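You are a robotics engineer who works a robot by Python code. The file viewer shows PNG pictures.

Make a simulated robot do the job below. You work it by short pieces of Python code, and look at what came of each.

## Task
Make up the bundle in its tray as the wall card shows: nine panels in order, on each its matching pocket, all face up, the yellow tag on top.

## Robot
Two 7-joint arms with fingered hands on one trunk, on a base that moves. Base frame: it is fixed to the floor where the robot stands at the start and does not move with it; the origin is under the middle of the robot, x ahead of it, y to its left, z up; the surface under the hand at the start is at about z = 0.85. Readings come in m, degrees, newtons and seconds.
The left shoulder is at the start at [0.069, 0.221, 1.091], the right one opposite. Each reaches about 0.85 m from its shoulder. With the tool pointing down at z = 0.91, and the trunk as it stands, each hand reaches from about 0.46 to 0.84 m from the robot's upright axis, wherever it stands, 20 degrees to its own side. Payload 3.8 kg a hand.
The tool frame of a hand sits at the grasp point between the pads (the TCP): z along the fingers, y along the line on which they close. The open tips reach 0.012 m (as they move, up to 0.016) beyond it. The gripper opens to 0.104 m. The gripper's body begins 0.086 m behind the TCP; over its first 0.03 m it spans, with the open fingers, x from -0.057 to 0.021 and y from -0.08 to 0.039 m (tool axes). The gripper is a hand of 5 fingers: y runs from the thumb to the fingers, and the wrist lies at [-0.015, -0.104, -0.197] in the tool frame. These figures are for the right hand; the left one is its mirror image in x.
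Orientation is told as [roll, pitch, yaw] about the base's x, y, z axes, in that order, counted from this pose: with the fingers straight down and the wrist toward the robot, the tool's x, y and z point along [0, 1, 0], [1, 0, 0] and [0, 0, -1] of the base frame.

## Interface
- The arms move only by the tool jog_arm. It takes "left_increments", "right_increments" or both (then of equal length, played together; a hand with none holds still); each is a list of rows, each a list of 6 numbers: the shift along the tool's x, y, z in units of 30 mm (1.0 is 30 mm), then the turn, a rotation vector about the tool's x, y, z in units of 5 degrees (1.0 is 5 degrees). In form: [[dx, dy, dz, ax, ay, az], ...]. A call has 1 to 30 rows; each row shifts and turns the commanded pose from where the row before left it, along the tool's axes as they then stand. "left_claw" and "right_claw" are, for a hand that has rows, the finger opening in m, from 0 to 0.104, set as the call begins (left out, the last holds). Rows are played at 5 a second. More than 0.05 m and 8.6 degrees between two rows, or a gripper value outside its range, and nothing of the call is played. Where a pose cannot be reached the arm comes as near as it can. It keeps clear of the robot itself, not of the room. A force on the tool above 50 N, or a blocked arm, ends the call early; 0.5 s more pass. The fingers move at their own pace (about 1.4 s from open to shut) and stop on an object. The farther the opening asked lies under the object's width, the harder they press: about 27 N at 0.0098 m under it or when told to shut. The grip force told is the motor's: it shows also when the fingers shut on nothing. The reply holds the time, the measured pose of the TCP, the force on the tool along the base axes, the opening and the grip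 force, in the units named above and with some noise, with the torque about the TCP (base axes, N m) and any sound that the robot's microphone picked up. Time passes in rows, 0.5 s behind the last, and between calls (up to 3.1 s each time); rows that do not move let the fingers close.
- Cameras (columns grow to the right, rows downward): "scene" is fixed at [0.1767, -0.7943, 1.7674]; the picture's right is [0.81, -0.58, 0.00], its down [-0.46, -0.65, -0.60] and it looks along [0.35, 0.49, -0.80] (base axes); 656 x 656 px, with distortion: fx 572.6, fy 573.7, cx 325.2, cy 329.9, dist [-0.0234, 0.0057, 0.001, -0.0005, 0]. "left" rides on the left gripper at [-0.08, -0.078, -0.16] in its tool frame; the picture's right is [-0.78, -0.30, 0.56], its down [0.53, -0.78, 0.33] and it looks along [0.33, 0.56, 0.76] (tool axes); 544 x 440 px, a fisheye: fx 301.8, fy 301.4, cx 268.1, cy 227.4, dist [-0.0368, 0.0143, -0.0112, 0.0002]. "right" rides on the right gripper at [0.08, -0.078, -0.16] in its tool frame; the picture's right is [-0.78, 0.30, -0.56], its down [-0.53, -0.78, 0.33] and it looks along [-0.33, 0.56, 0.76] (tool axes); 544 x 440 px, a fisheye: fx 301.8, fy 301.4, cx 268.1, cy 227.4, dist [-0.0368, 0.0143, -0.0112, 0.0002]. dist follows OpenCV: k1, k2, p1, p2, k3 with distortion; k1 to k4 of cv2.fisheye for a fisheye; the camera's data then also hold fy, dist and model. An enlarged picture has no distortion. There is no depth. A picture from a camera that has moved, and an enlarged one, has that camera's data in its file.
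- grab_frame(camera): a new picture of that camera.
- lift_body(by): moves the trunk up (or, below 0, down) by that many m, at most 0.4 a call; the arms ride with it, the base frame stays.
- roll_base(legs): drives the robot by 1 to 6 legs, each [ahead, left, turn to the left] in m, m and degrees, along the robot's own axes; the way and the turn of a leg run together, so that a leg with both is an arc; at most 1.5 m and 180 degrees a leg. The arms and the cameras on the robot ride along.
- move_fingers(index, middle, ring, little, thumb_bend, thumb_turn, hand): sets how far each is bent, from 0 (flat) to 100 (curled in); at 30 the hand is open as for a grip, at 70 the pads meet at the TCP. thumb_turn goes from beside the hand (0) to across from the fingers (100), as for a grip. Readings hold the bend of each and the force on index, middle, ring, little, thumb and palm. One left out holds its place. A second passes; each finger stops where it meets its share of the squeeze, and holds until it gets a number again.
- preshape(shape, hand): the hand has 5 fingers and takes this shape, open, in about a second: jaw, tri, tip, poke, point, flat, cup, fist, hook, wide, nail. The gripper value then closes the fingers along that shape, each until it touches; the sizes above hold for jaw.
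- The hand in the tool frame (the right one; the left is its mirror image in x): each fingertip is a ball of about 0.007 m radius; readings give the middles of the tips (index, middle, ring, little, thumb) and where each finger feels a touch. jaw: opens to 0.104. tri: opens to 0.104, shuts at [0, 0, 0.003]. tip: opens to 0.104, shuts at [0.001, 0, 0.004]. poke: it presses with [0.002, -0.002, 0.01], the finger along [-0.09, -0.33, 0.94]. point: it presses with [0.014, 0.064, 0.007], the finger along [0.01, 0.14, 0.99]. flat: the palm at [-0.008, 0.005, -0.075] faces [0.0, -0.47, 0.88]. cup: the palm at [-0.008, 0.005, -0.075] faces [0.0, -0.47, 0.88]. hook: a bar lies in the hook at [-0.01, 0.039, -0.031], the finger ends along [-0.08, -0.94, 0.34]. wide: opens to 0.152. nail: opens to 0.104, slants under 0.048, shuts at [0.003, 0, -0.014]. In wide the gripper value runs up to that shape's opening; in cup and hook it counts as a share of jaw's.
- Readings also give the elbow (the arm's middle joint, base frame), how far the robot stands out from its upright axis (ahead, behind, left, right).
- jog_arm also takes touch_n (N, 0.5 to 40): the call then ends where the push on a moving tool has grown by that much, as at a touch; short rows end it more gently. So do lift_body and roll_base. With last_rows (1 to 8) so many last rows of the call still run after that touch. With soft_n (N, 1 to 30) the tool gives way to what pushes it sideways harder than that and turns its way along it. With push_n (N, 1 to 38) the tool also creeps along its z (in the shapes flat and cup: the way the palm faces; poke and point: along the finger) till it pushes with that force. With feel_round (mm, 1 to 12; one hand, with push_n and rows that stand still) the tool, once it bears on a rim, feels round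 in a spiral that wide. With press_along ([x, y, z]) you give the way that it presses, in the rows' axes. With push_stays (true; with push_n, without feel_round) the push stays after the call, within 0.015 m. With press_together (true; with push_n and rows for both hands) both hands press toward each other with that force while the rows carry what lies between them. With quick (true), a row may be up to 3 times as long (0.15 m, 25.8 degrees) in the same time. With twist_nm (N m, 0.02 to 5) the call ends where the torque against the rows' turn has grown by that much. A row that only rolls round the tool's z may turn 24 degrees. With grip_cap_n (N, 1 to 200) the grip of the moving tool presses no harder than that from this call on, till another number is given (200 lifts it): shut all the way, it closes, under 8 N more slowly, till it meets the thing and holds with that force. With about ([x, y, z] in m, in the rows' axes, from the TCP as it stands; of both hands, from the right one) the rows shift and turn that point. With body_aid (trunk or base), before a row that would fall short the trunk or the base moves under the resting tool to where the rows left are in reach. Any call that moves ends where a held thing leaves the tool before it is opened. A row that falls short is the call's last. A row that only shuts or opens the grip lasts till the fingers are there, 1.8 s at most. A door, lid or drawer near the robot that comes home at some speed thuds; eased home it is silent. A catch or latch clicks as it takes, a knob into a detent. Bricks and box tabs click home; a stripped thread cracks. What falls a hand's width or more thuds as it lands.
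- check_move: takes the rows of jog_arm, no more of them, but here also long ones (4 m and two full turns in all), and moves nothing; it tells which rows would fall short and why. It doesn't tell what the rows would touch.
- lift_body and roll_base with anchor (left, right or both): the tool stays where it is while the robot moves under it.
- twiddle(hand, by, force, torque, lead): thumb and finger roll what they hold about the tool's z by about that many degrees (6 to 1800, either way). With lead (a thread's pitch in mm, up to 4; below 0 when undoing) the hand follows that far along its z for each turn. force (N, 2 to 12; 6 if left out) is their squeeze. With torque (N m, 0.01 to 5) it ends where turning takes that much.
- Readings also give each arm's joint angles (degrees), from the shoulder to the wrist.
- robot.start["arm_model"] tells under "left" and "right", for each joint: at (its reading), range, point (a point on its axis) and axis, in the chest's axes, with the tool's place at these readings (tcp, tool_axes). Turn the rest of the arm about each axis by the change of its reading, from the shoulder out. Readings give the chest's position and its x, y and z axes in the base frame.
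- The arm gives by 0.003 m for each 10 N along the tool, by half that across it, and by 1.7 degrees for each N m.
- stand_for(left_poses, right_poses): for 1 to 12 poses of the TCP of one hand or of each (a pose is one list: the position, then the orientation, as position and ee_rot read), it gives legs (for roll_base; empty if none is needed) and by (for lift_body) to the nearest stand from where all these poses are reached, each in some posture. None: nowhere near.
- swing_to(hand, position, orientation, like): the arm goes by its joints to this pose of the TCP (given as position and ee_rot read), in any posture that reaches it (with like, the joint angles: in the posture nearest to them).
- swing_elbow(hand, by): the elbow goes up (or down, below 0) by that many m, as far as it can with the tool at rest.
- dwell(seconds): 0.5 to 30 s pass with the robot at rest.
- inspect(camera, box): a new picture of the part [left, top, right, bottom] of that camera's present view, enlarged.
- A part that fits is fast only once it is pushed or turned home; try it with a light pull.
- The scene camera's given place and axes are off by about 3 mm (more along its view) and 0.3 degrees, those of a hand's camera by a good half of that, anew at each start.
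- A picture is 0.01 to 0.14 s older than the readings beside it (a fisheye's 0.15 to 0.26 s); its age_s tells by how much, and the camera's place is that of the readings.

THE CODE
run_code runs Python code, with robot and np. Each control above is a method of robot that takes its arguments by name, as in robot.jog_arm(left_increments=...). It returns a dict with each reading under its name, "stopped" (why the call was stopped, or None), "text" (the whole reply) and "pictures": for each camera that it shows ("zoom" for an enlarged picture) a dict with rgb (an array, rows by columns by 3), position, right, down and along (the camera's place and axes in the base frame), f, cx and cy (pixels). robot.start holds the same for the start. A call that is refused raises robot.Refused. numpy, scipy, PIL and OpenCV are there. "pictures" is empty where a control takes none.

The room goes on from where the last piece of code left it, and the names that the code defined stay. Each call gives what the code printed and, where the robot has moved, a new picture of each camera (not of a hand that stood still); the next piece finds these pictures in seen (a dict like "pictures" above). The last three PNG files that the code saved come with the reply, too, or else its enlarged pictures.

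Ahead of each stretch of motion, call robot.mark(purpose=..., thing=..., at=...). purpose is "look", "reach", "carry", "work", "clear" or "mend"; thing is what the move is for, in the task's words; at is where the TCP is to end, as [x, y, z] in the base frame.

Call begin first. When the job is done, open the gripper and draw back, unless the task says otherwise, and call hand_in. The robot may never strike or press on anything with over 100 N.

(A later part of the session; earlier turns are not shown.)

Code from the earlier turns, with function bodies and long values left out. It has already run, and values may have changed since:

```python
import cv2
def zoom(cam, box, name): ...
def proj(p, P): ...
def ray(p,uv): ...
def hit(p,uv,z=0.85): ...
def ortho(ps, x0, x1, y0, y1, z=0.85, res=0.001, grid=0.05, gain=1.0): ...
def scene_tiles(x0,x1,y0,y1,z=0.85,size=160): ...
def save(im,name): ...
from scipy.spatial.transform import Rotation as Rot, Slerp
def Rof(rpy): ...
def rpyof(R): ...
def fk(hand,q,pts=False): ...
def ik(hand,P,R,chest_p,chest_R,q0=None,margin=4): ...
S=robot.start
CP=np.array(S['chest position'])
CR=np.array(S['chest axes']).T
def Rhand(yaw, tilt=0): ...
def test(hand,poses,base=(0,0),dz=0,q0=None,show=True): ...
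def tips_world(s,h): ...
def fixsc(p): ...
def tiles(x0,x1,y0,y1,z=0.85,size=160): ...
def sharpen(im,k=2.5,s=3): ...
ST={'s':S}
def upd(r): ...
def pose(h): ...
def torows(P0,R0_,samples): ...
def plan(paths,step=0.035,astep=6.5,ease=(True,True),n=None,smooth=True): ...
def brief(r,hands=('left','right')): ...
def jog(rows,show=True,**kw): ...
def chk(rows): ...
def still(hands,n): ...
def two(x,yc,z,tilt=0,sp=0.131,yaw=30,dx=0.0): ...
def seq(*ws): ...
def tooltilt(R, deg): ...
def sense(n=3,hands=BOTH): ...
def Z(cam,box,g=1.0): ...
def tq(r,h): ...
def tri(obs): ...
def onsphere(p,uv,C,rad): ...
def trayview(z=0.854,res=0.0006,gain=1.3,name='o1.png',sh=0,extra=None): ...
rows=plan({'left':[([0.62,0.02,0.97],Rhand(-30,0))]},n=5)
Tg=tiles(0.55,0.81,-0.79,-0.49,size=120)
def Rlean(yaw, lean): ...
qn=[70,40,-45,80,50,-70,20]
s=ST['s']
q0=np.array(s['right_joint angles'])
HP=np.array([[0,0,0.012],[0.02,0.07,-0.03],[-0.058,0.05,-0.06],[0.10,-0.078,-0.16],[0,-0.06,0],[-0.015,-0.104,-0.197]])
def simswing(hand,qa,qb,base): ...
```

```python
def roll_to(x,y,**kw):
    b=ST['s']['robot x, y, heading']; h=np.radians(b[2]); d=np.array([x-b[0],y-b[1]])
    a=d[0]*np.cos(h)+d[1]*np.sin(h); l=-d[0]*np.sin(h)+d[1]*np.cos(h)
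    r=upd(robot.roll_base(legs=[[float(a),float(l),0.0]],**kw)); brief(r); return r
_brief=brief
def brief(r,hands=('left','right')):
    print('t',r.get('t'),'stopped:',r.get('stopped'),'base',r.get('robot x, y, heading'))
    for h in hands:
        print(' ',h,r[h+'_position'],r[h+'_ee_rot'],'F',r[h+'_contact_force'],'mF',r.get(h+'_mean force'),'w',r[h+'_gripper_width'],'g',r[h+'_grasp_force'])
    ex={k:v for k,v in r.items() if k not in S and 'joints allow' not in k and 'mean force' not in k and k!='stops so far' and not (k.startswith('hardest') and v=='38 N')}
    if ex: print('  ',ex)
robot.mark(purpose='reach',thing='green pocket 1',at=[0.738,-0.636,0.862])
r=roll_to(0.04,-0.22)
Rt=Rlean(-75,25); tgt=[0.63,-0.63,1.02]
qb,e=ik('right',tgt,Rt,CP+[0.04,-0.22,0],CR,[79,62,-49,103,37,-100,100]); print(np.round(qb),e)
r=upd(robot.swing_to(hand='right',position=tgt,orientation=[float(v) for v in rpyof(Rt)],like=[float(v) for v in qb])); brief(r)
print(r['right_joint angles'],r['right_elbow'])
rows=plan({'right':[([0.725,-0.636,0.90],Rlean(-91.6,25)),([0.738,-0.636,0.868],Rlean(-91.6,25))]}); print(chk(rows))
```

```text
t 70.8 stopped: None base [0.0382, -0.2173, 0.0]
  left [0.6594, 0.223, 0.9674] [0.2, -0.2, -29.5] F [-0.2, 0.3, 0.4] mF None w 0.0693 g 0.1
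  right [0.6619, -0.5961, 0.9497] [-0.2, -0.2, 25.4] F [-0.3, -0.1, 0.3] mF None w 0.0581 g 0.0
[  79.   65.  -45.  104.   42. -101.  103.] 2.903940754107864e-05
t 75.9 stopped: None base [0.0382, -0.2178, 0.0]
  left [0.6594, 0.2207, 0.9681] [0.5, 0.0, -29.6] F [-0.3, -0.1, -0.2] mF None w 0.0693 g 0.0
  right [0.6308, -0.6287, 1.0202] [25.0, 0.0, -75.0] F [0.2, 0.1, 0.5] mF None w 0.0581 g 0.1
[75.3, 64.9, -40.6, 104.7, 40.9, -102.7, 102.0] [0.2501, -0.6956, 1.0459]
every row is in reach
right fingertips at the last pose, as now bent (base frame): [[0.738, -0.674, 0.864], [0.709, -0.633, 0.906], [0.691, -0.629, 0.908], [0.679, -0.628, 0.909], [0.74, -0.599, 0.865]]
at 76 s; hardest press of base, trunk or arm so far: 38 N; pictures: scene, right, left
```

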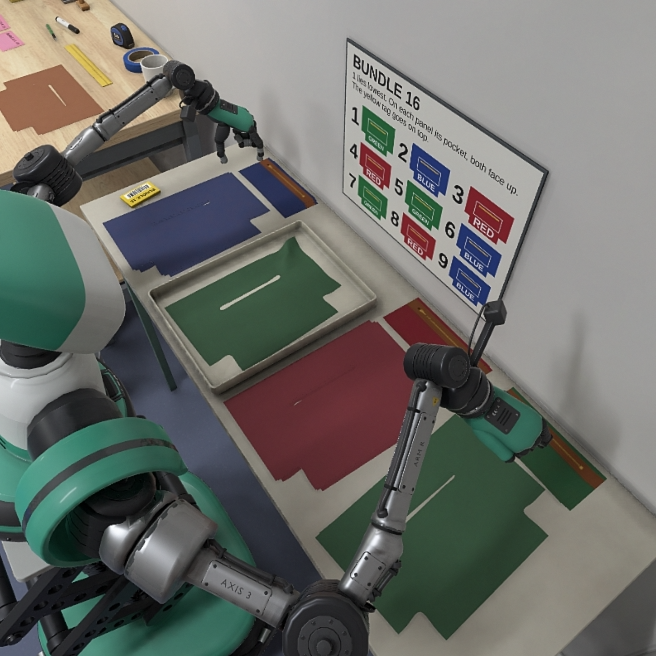

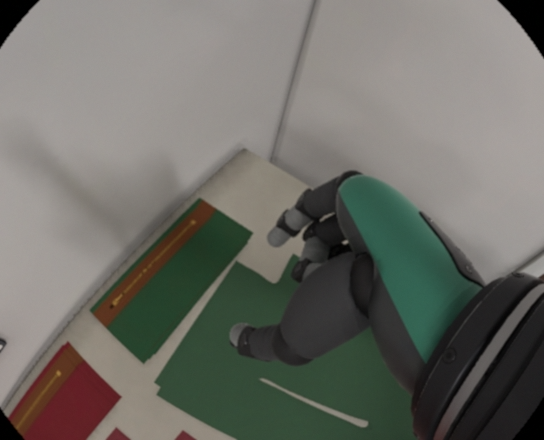

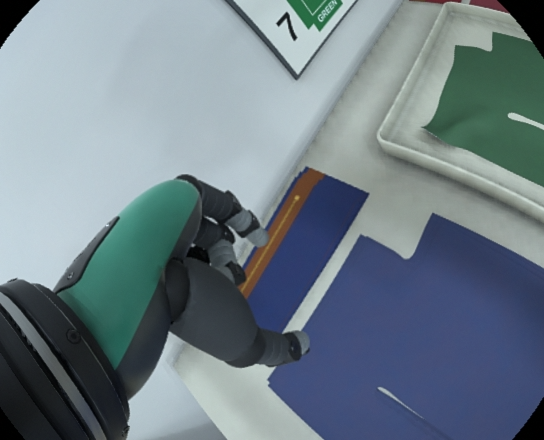

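```python
def down_in_tool(h): return [float(v) for v in pose(h)[1].T@np.array([0,0,-1.])]
def share(r,h):
    R=Rof(r[h+'_ee_rot']); a=np.cross(R[:,1],[0,0,1.]); a/=np.linalg.norm(a)
    T=r[h+'_fingertips']; s=(T[0][1]-T[4][1])/2; mid=(T[0][1]+T[4][1])/2
    F=r[h+'_contact_force'][2]; tau=np.array(r[h+'_wrist_torque'])@a
    tilt=-np.degrees(np.arcsin(R[2,1]))
    print('     %s Fz %.1f tau %.3f index-thumb %.1f N  tilt %.2f  tips %s %s'%(h,F,tau,(tau-mid*F)/s,tilt,T[0],T[4]))
    return F,(tau-mid*F)/s,a
def press(h,F,n=5,trim=0.0,**kw):
    rows=[[0.]*6 for i in range(n)]
    if trim:
        R=pose(h)[1]; a=np.cross(R[:,1],[0,0,1.]); a/=np.linalg.norm(a)
        rows[0][3:]=[float(v) for v in R.T@a*trim/5]
    r=jog({h:rows},push_n=F,press_along=down_in_tool(h),**kw)
    return share(r,h)
rows=plan({'right':[([0.722,-0.636,0.90],Rlean(-91.6,25)),([0.736,-0.636,0.8665],Rlean(-91.6,25))]})
r=jog(rows,grip_cap_n=8); share(r,'right')
press('right',4,n=6)
save(Z('right',[184,200,364,380],1.6),'o1.png')
```

```text
t 78.0 stopped: None base [0.0382, -0.2178, 0.0]
  right [0.7353, -0.6378, 0.8666] [25.0, -0.1, -91.6] F [-0.1, -0.6, 0.7] mF None w 0.0581 g 0.0
     right Fz 0.7 tau -0.020 index-thumb -0.5 N  tilt -0.10  tips [0.0001, 0.0371, 0.0039] [0.0, -0.0379, 0.0029]
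t 79.4 stopped: None base [0.0381, -0.2178, 0.0]
  right [0.7356, -0.6383, 0.8636] [25.3, -0.3, -91.7] F [-0.8, 0.0, 4.8] mF [-0.1, -0.22, 1.88] w 0.058 g 0.1
     right Fz 4.8 tau 0.070 index-thumb 1.9 N  tilt -0.30  tips [0.0001, 0.0371, 0.0039] [0.0, -0.0379, 0.0029]
at 79 s; hardest press of base, trunk or arm so far: 38 N; pictures: scene, right, o1.png
```

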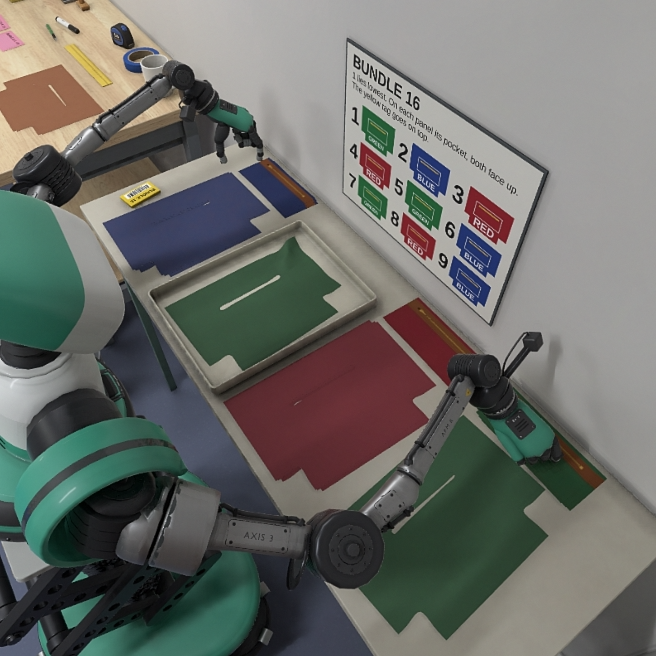

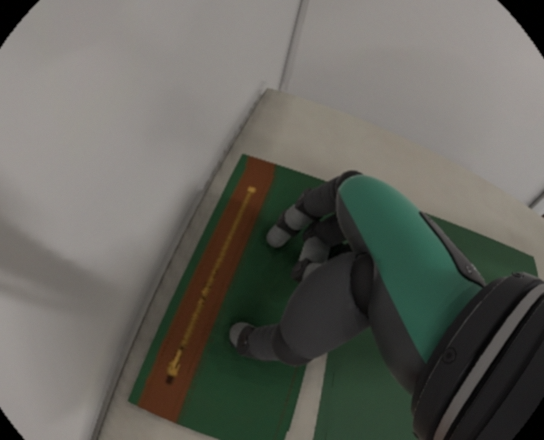

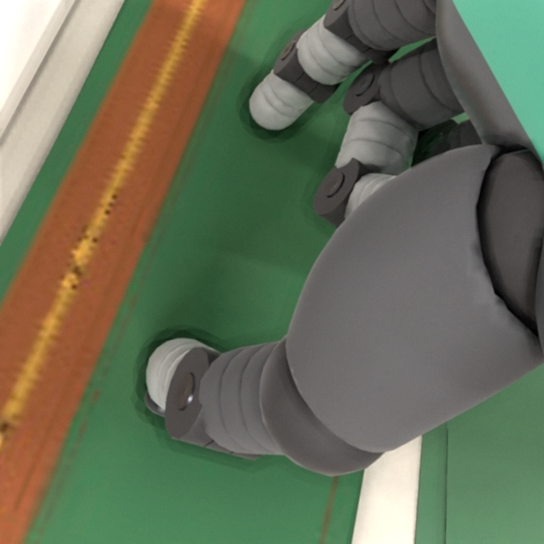

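```python
robot.mark(purpose='work',thing='green pocket 1',at=[0.736,-0.638,0.863])
press('right',4,n=7,right_claw=0.0,grip_cap_n=8)
save(np.hstack([Z('right',[124,130,404,410],1.6),cv2.resize(Z('scene',[470,380,620,530],1.5),(544,544))]),'o1.png')
```

```text
t 81.4 stopped: None base [0.0382, -0.2178, 0.0]
  right [0.7351, -0.6374, 0.862] [25.3, -0.2, -91.7] F [-0.2, 0.2, 4.4] mF [0.02, -0.74, 4.41] w 0.0203 g 0.1
     right Fz 4.4 tau -0.050 index-thumb -2.2 N  tilt -0.20  tips [0.001, 0.0166, 0.0039] [0.0008, -0.0206, 0.0032]
at 82 s; hardest press of base, trunk or arm so far: 38 N; pictures: scene, right, o1.png
```

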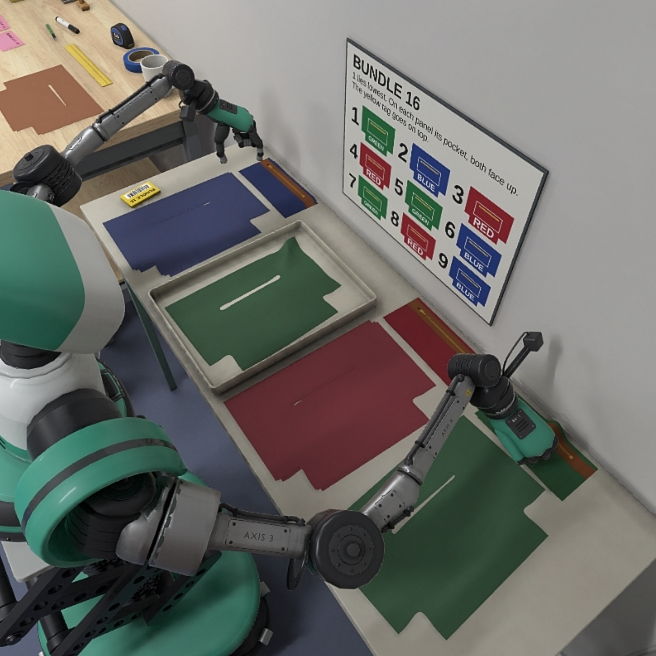

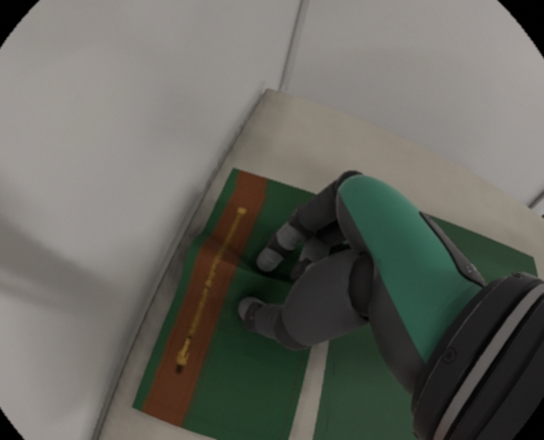

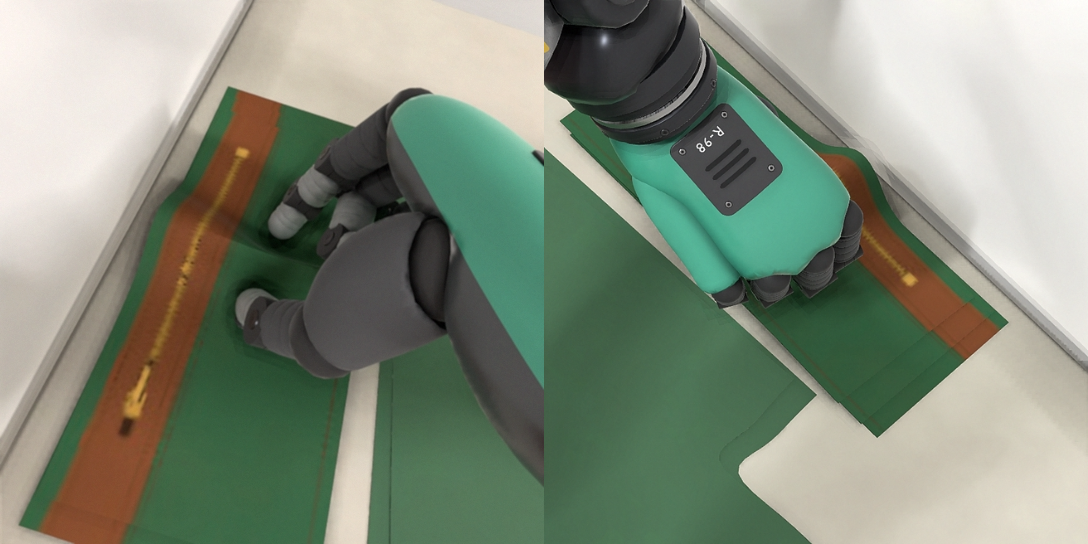

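```python
zr=robot.inspect(camera='right',box=[110,140,410,440])['pictures']['zoom']
Tg=tiles(0.66,0.81,-0.79,-0.49,size=120)
a=ortho(Tg,0.66,0.81,-0.79,-0.49,z=0.853,res=0.0003,grid=0.02,gain=1.6)
b=ortho(zr,0.66,0.81,-0.79,-0.49,z=0.853,res=0.0003,grid=0.02,gain=1.8)
save(sharpen(np.vstack([a,b]),1.5),'o1.png')
save(np.hstack([Z('right',[150,200,290,340],2.0),Z('right',[110,340,210,440],2.0)]),'o2.png')
```

```text
at 83 s; hardest press of base, trunk or arm so far: 38 N; pictures: o1.png, o2.png
```

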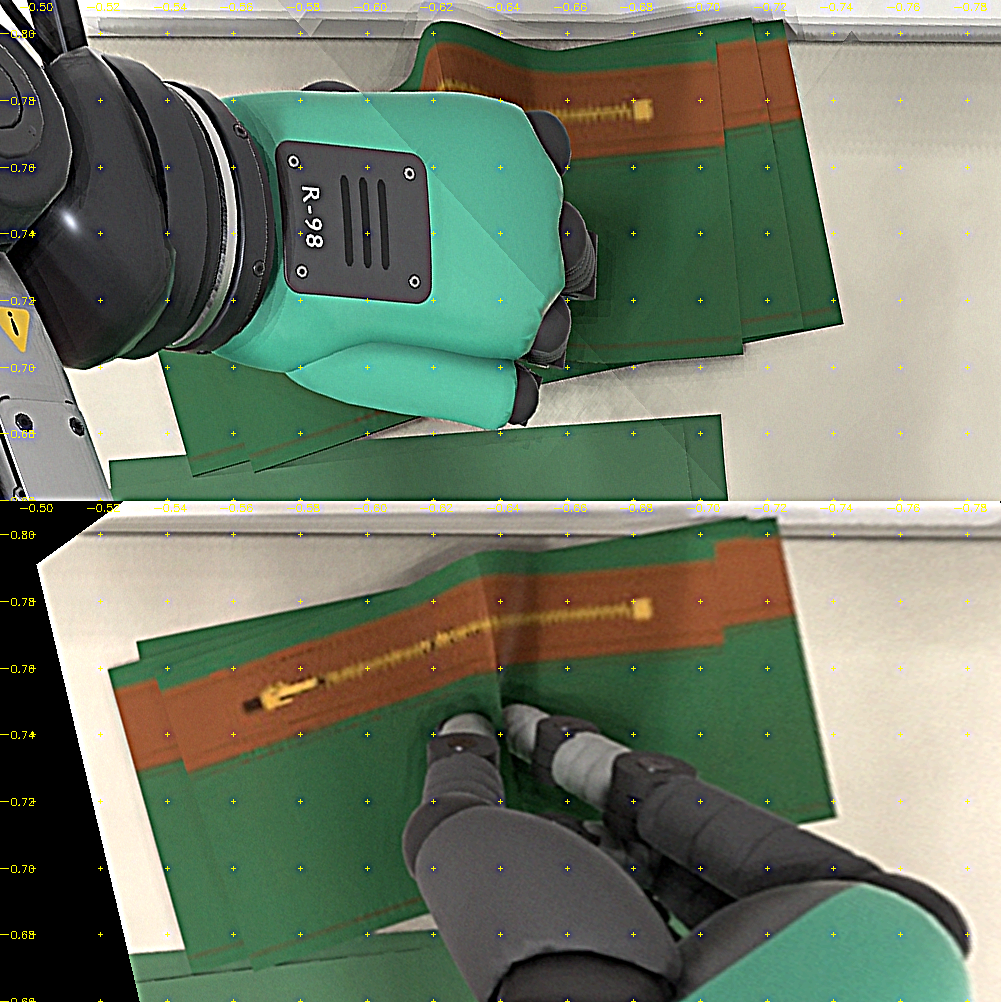

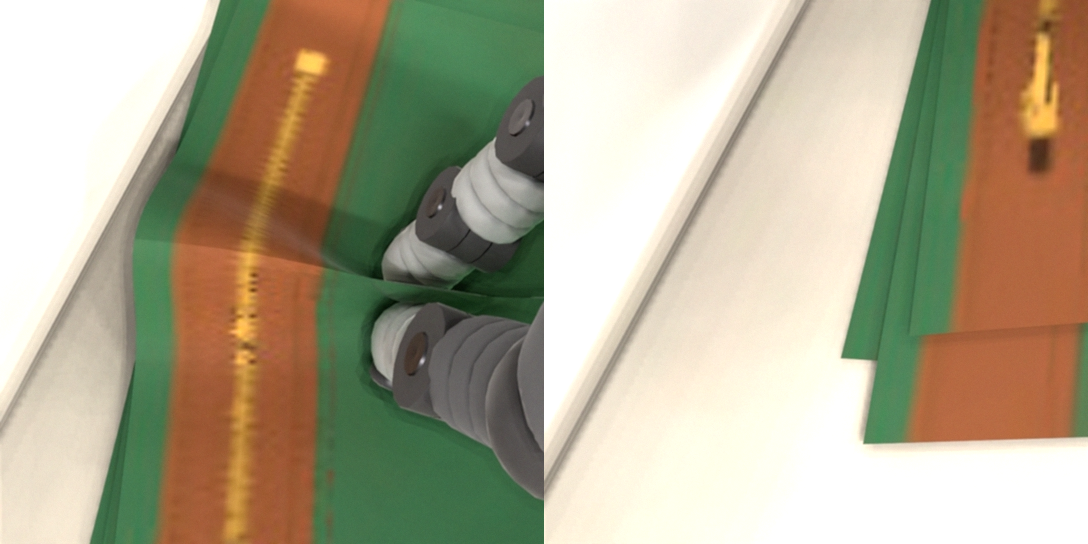

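```python
robot.mark(purpose='carry',thing='green pocket 1',at=[0.73,-0.637,0.905])
r=jog(plan({'right':[([0.73,-0.637,0.905],Rlean(-91.6,25))]},n=4)); share(r,'right')
save(np.hstack([Z('right',[100,120,420,440],1.6),cv2.resize(Z('scene',[470,380,620,530],1.5),(544,544))]),'o1.png')
```

```text
t 84.3 stopped: None base [0.0382, -0.2178, 0.0]
  right [0.7297, -0.6362, 0.9032] [24.5, 0.2, -91.7] F [0.5, -0.3, 0.2] mF None w 0.0004 g 7.4
     right Fz 0.2 tau -0.000 index-thumb 0.1 N  tilt 0.20  tips [0.0063, 0.0029, 0.0043] [0.0001, -0.0101, 0.0028]
at 84 s; hardest press of base, trunk or arm so far: 38 N; pictures: scene, right, o1.png
```

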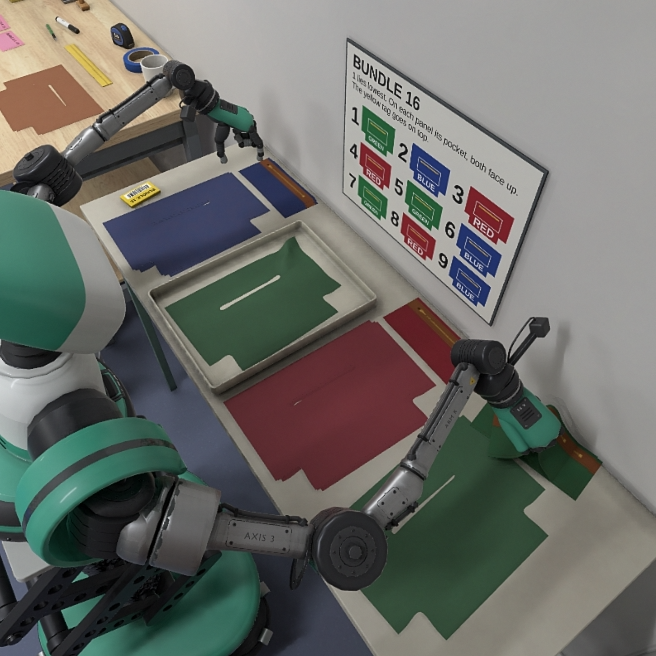

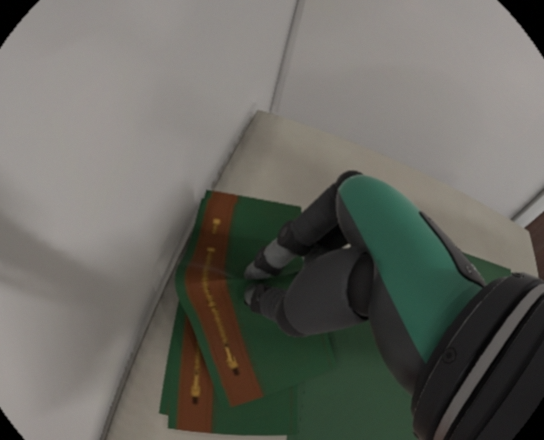

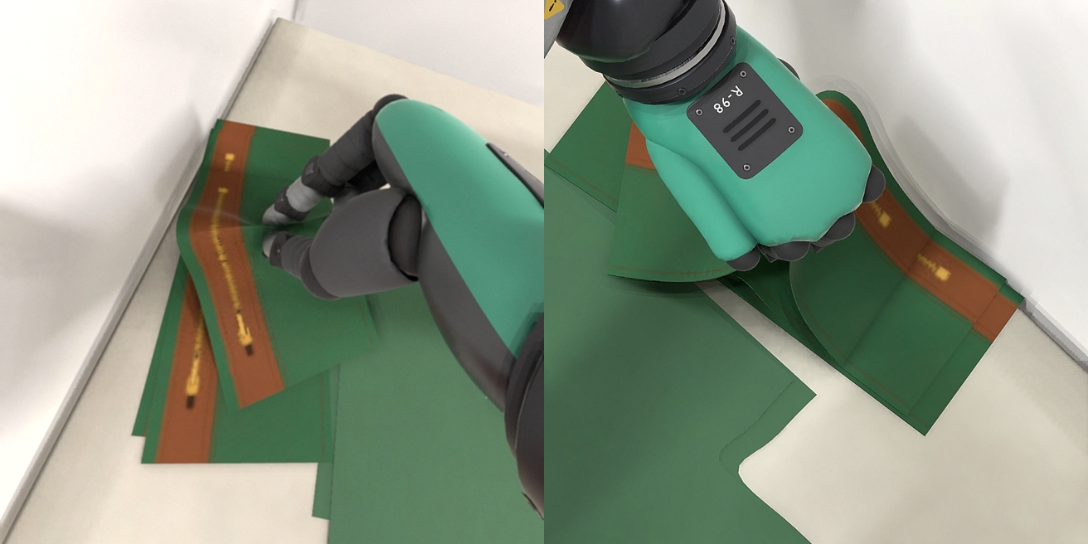

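```python
def Rz(d): return Rot.from_euler('z',d,degrees=True).as_matrix()
robot.mark(purpose='carry',thing='green pocket 1',at=[0.512,-0.074,0.87])
Rp=Rlean(-91.6,25)
rows=plan({'right':[([0.705,-0.61,0.965],Rz(5)@Rp),([0.60,-0.35,0.98],Rz(38)@Rp),([0.52,-0.11,0.96],Rz(68)@Rp),([0.512,-0.074,0.925],Rz(72)@Rp)]},step=0.035)
print(len(rows['right']),chk(rows)[:200])
r=jog(rows); share(r,'right')
T=trayview(extra=seen['right'],z=0.858)
```

```text
21 every row is in reach
right fingertips at the last pose, as now bent (base frame): [[0.517, -0.071, 0.924], [0.498, -0.107, 0.975], [0.49, -0.122, 0.975], [0.485, -0.135, 0.974], [0.502, -0.072, 0.923
t 89.2 stopped: None base [0.0382, -0.2178, 0.0]
  right [0.512, -0.077, 0.925] [25.1, -0.3, -19.5] F [-0.3, 0.3, -0.1] mF None w 0.0004 g 8.0
     right Fz -0.1 tau 0.006 index-thumb 0.9 N  tilt -0.30  tips [0.0063, 0.0029, 0.0043] [-0.0009, -0.0095, 0.0023]
at 89 s; hardest press of base, trunk or arm so far: 38 N; pictures: scene, right, o1.png
```

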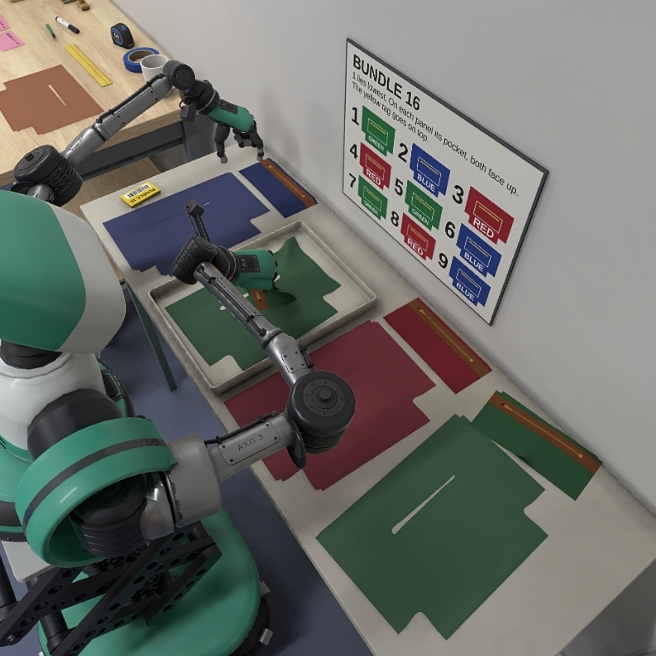

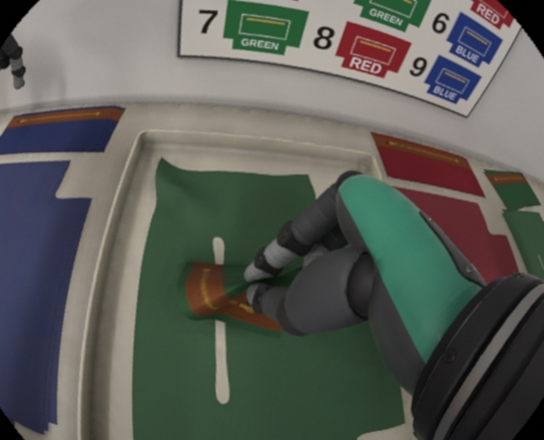

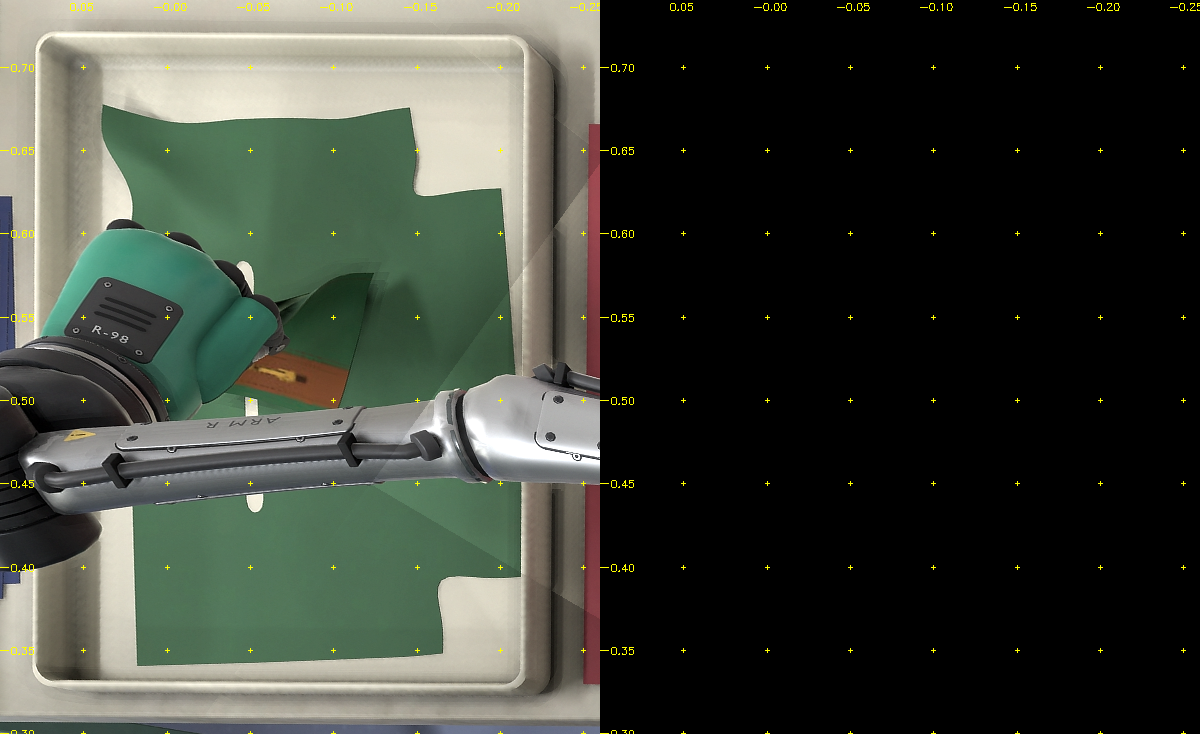

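```python
gl=robot.grab_frame(camera='left')['pictures']['left']
save(np.hstack([Z('right',[150,200,350,400],2.0),cv2.resize(Z('scene',[220,240,330,350],1.8),(544,544))]),'o1.png')
save(np.hstack([cv2.resize(gl['rgb'],(673,544)),Z('left',[364,0,544,180],1.5)]),'o2.png')
```

```text
at 89 s; hardest press of base, trunk or arm so far: 38 N; pictures: o1.png, o2.png
```

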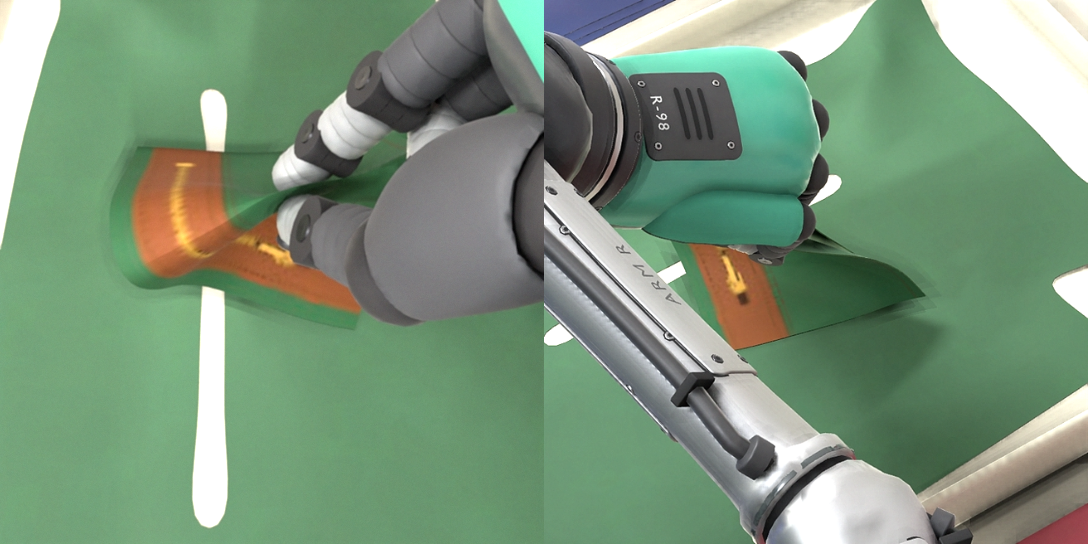

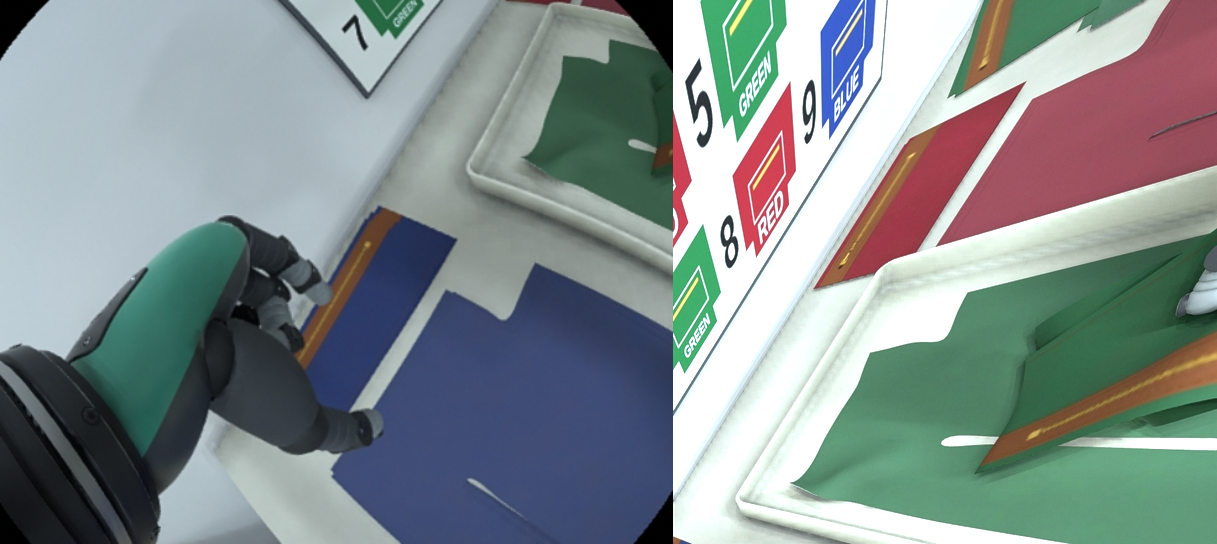

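```python
zr=robot.inspect(camera='right',box=[150,200,350,400])['pictures']['zoom']
zs=fixsc(robot.inspect(camera='scene',box=[220,240,330,350])['pictures']['zoom'])
zl=robot.inspect(camera='left',box=[364,0,544,180])['pictures']['zoom']
k=656/544
C=pose('right')[0]
X,e=tri([(zr,(356,328)),(zs,(191*k,349*k))]); print('near zip corner',np.round(X,3),np.round(X-C,3),e)
X,e=tri([(zr,(137,148)),(zl,(976-673,472))]); print('far zip corner',np.round(X,3),np.round(X-C,3),e)
X,e=tri([(zs,((924-544)*k,296*k)),(zl,(1037-673,325))]); print('near plain corner?',np.round(X,3),np.round(X-C,3),e)
for zz in (0.856,0.87,0.89):
    print(zz,'near plain',np.round(hit(zs,((924-544)*k,296*k),zz),3),'far plain',np.round(hit(zl,(1030-673,350),zz),3),np.round(hit(zl,(1037-673,325),zz),3))
```

```text
near zip corner [ 0.493 -0.102  0.858] [-0.019 -0.025 -0.067] 0.0024197344258078384
far zip corner [ 0.556 -0.019  0.857] [ 0.044  0.058 -0.068] 0.0013366373840765441
near plain corner? [ 0.57  -0.133  0.87 ] [ 0.058 -0.056 -0.055] 0.00010244015712352527
0.856 near plain [ 0.577 -0.122  0.856] far plain [ 0.567 -0.127  0.856] [ 0.571 -0.151  0.856]
0.87 near plain [ 0.571 -0.133  0.87 ] far plain [ 0.566 -0.111  0.87 ] [ 0.57  -0.133  0.87 ]
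0.89 near plain [ 0.562 -0.147  0.89 ] far plain [ 0.565 -0.088  0.89 ] [ 0.569 -0.109  0.89 ]
at 89 s; hardest press of base, trunk or arm so far: 38 N; pictures: 236_zoom.png, 237_zoom.png, 238_zoom.png
```

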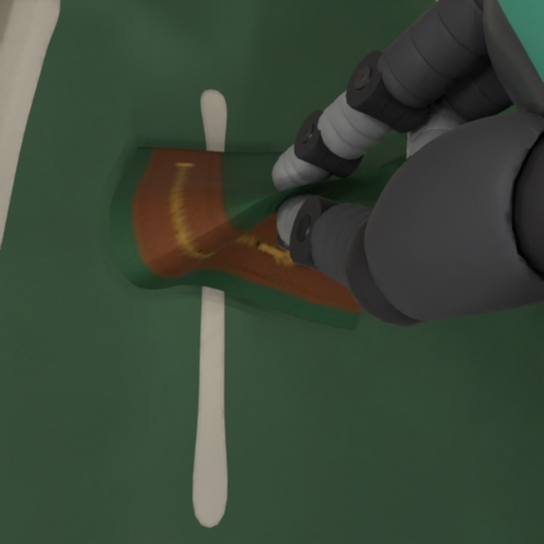

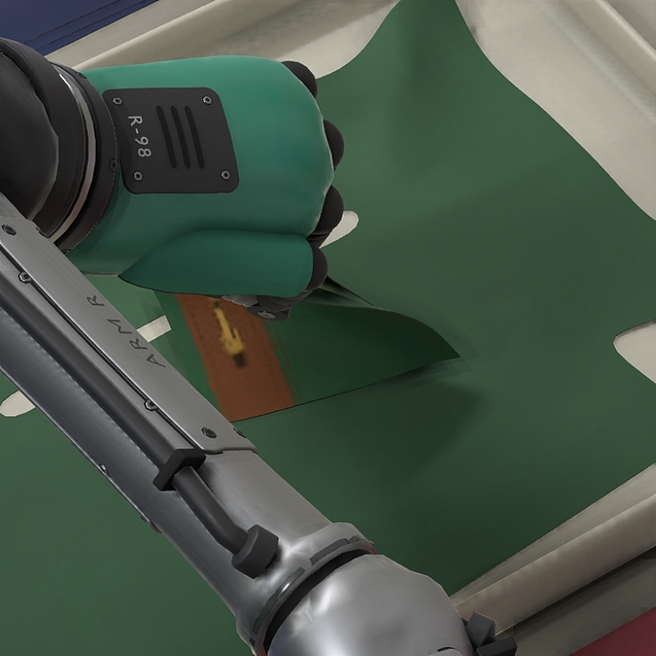

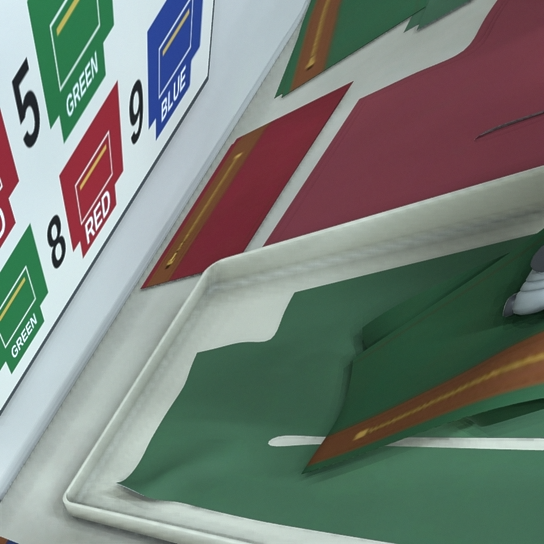

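```python
rows=plan({'right':[([0.524,-0.066,0.897],Rz(62)@Rp)]},n=5)
r=jog(rows); share(r,'right')
save(np.hstack([Z('right',[130,170,390,430],2.0),cv2.resize(Z('scene',[200,230,330,360],1.8),(544,544))]),'o1.png')
save(Z('left',[364,0,544,180],1.5),'o2.png')
```

```text
t 90.7 stopped: None base [0.0382, -0.2178, 0.0]
  right [0.5222, -0.0656, 0.8974] [24.9, -0.1, -29.6] F [0.1, -0.2, 0.8] mF None w 0.0004 g 7.9
     right Fz 0.8 tau -0.011 index-thumb -1.4 N  tilt -0.10  tips [0.0063, 0.0029, 0.0043] [-0.0009, -0.0095, 0.0023]
at 91 s; hardest press of base, trunk or arm so far: 38 N; pictures: scene, right, o1.png, o2.png
```

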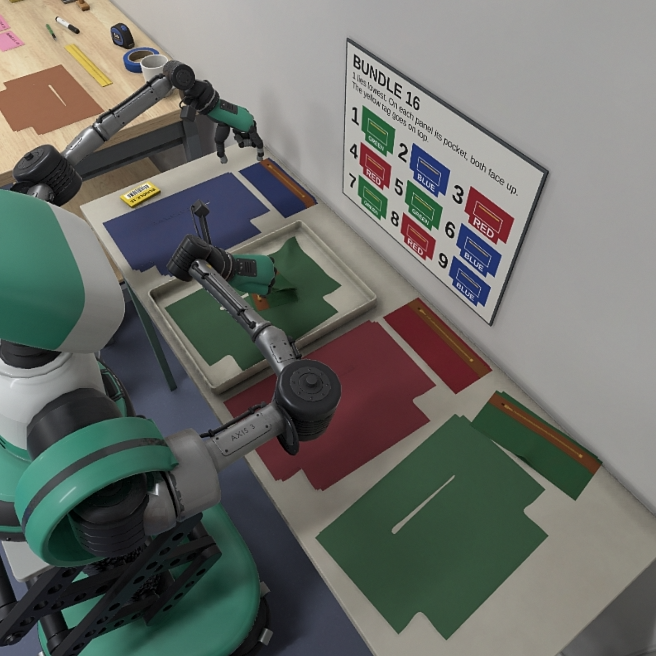

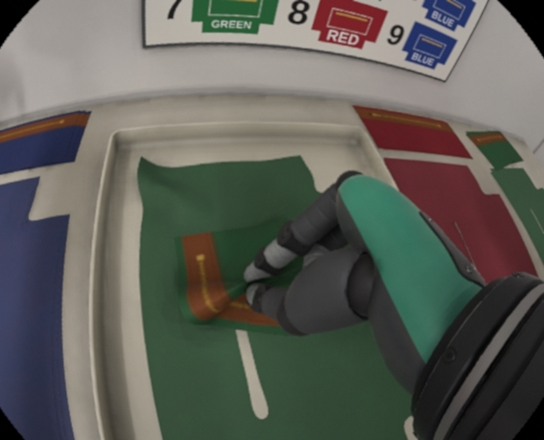

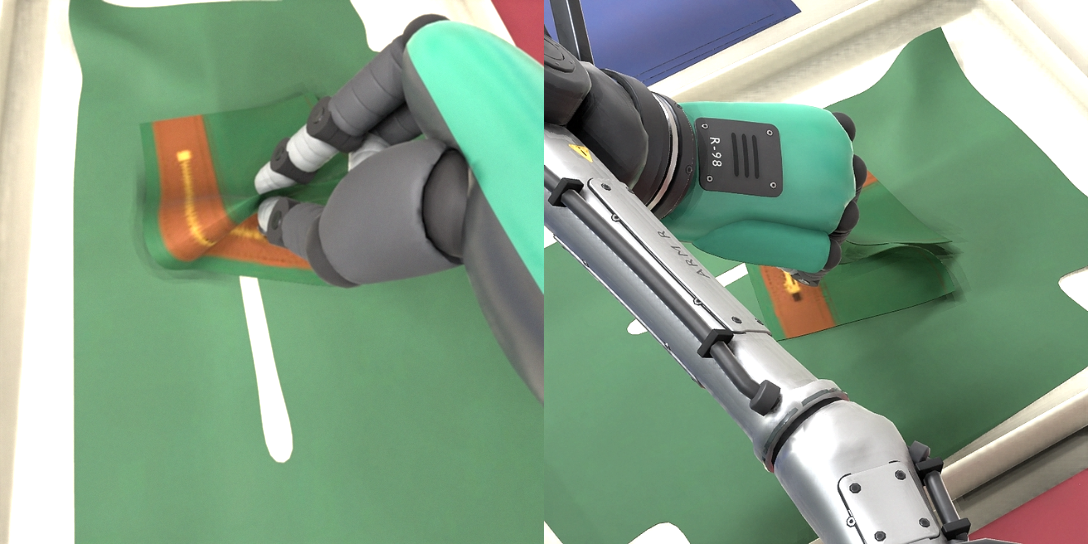

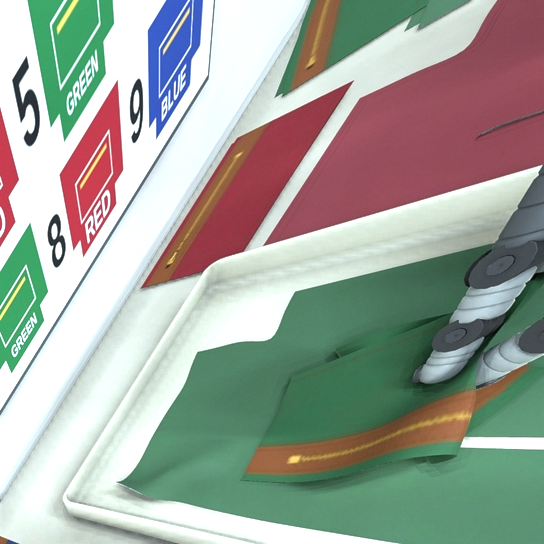

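```python
rows=plan({'right':[([0.565,-0.082,0.893],Rz(55)@Rp)]},n=5)
r=jog(rows); share(r,'right')
save(np.hstack([Z('right',[130,170,390,430],2.0),cv2.resize(Z('scene',[210,230,340,360],1.8),(544,544))]),'o1.png')
save(Z('left',[364,0,544,180],1.5),'o2.png')
```

```text
t 92.2 stopped: None base [0.0382, -0.2178, 0.0]
  right [0.5668, -0.0815, 0.8939] [25.2, 0.3, -36.5] F [0.5, 0.2, 0.1] mF None w 0.0004 g 7.7
     right Fz 0.1 tau 0.028 index-thumb 4.6 N  tilt 0.30  tips [0.0063, 0.0029, 0.0043] [-0.0009, -0.0095, 0.0023]
at 93 s; hardest press of base, trunk or arm so far: 38 N; pictures: scene, right, o1.png, o2.png
```

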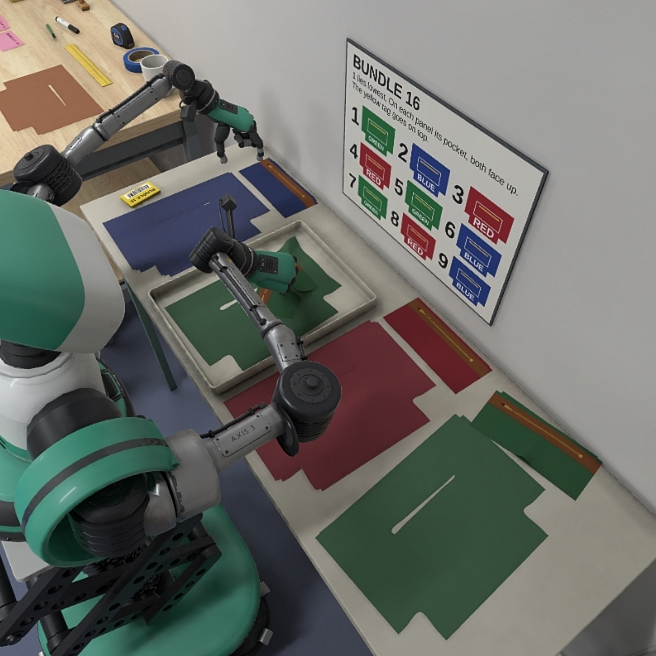

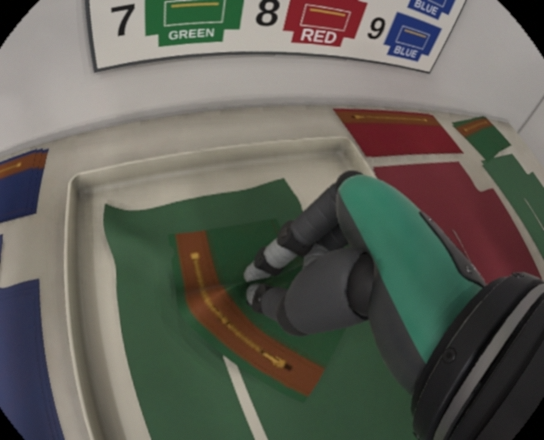

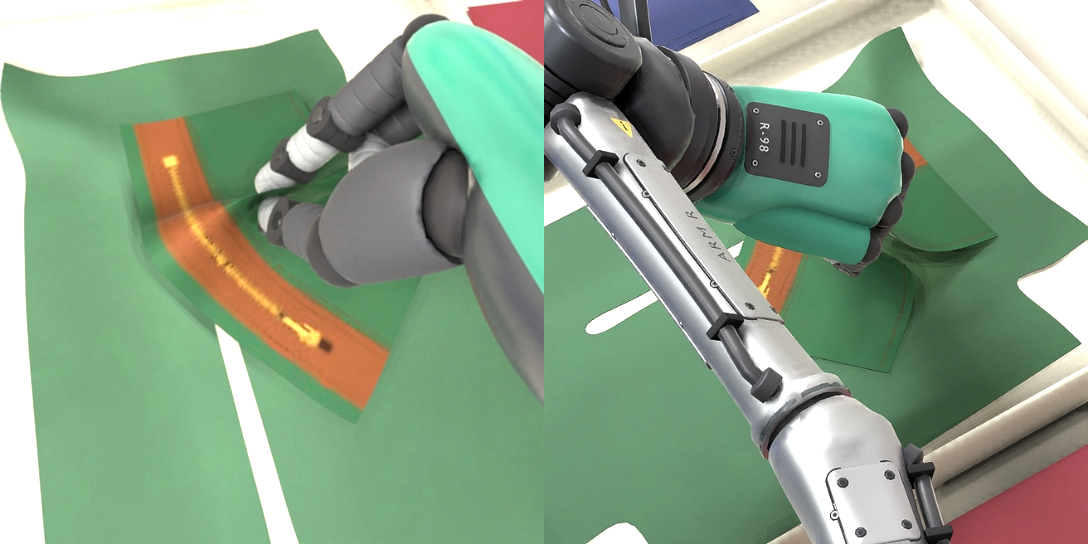

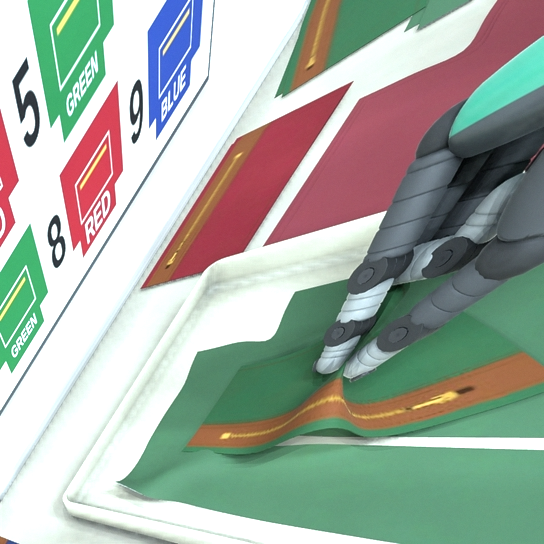

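```python
rows=plan({'right':[([0.56,-0.082,0.875],Rz(55)@Rp),([0.525,-0.080,0.869],Rz(55)@Rp)]},n=6)
r=jog(rows); share(r,'right')
save(Z('right',[130,170,390,430],1.8),'o2.png')
robot.mark(purpose='clear',thing='green pocket 1',at=[0.56,-0.2,0.98])
rows=plan({'right':[([0.526,-0.085,0.90],Rz(55)@Rp),([0.58,-0.28,0.99],Rlean(0,10))]},step=0.035)
rows['right']=[[0.]*6]*3+rows['right']
r=jog(rows,right_claw=0.06)
T=trayview(z=0.856,gain=1.5)
```

```text
t 94.1 stopped: None base [0.0382, -0.2178, 0.0]
  right [0.525, -0.0804, 0.8696] [24.8, 0.2, -36.5] F [1.0, 0.5, 0.4] mF None w 0.0004 g 7.8
     right Fz 0.4 tau 0.012 index-thumb 2.2 N  tilt 0.20  tips [0.0063, 0.0029, 0.0043] [-0.0009, -0.0095, 0.0023]
t 98.1 stopped: None base [0.0382, -0.2178, 0.0]
  right [0.58, -0.2796, 0.99] [10.2, -0.3, -0.1] F [0.2, 0.5, -0.5] mF None w 0.0616 g 0.0
at 98 s; hardest press of base, trunk or arm so far: 38 N; pictures: scene, right, o2.png, o1.png
```

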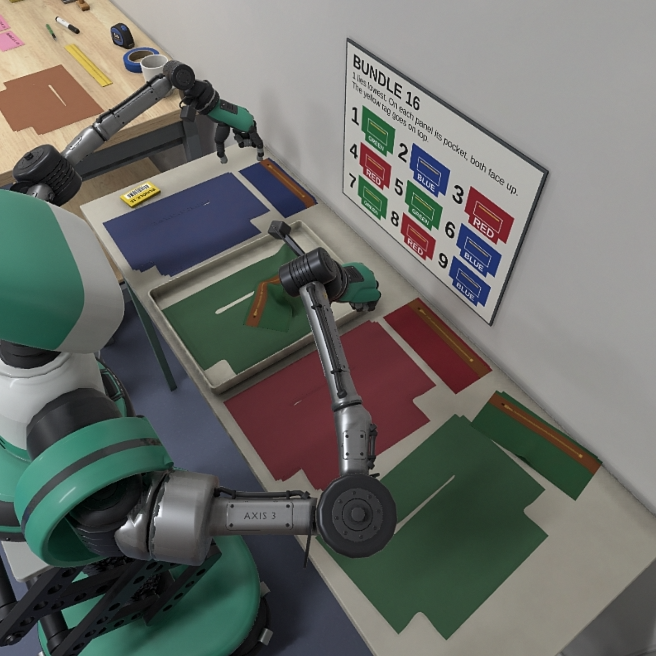

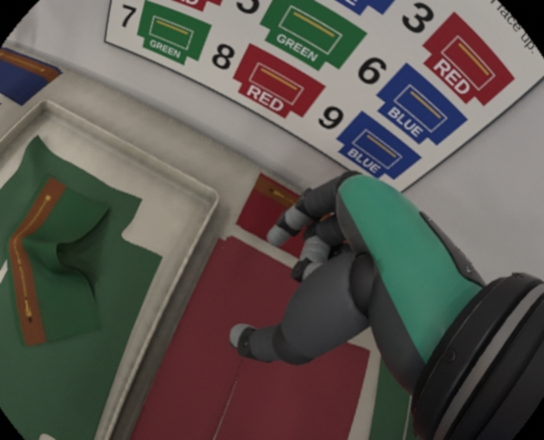

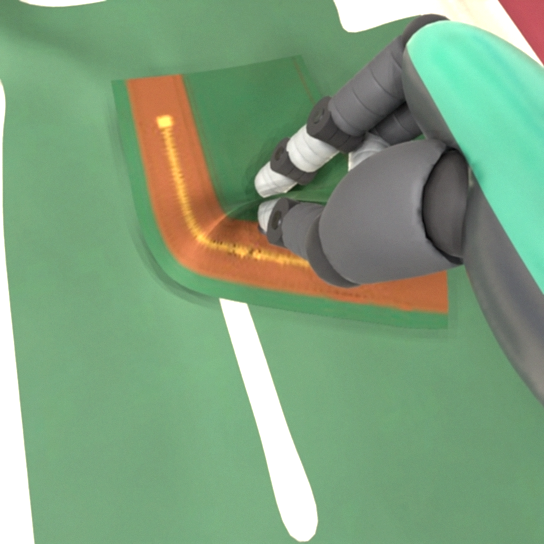

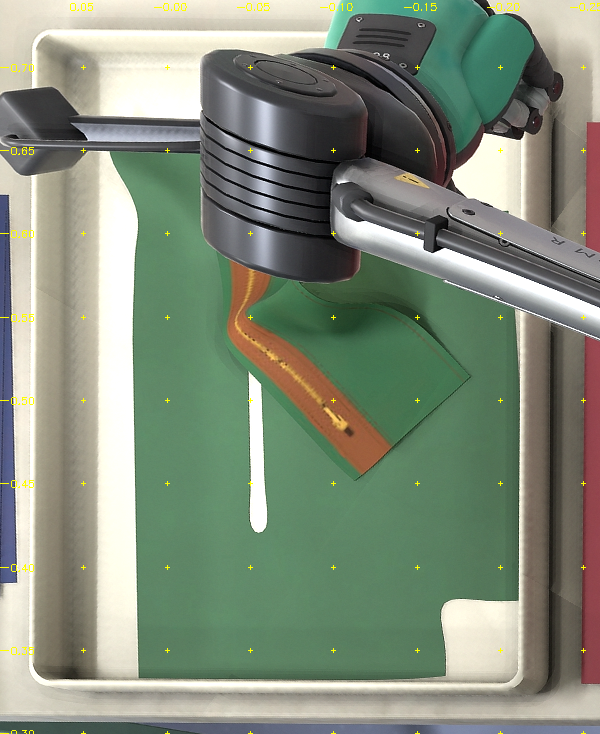

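```python
zr=robot.inspect(camera='right',box=[0,120,240,360])['pictures']['zoom']
zl=robot.inspect(camera='left',box=[364,0,544,180])['pictures']['zoom']
a=ortho(zr,0.42,0.72,-0.24,0.07,z=0.856,res=0.0005,grid=0.02,gain=2.0)
b=ortho(zl,0.42,0.72,-0.24,0.07,z=0.856,res=0.0005,grid=0.02,gain=1.6)
save(np.hstack([a,b]),'o1.png')
save(np.hstack([np.clip(zr['rgb']*2.0,0,255).astype(np.uint8),np.clip(zl['rgb']*1.6,0,255).astype(np.uint8)]),'o2.png')
```

```text
at 98 s; hardest press of base, trunk or arm so far: 38 N; pictures: o1.png, o2.png
```

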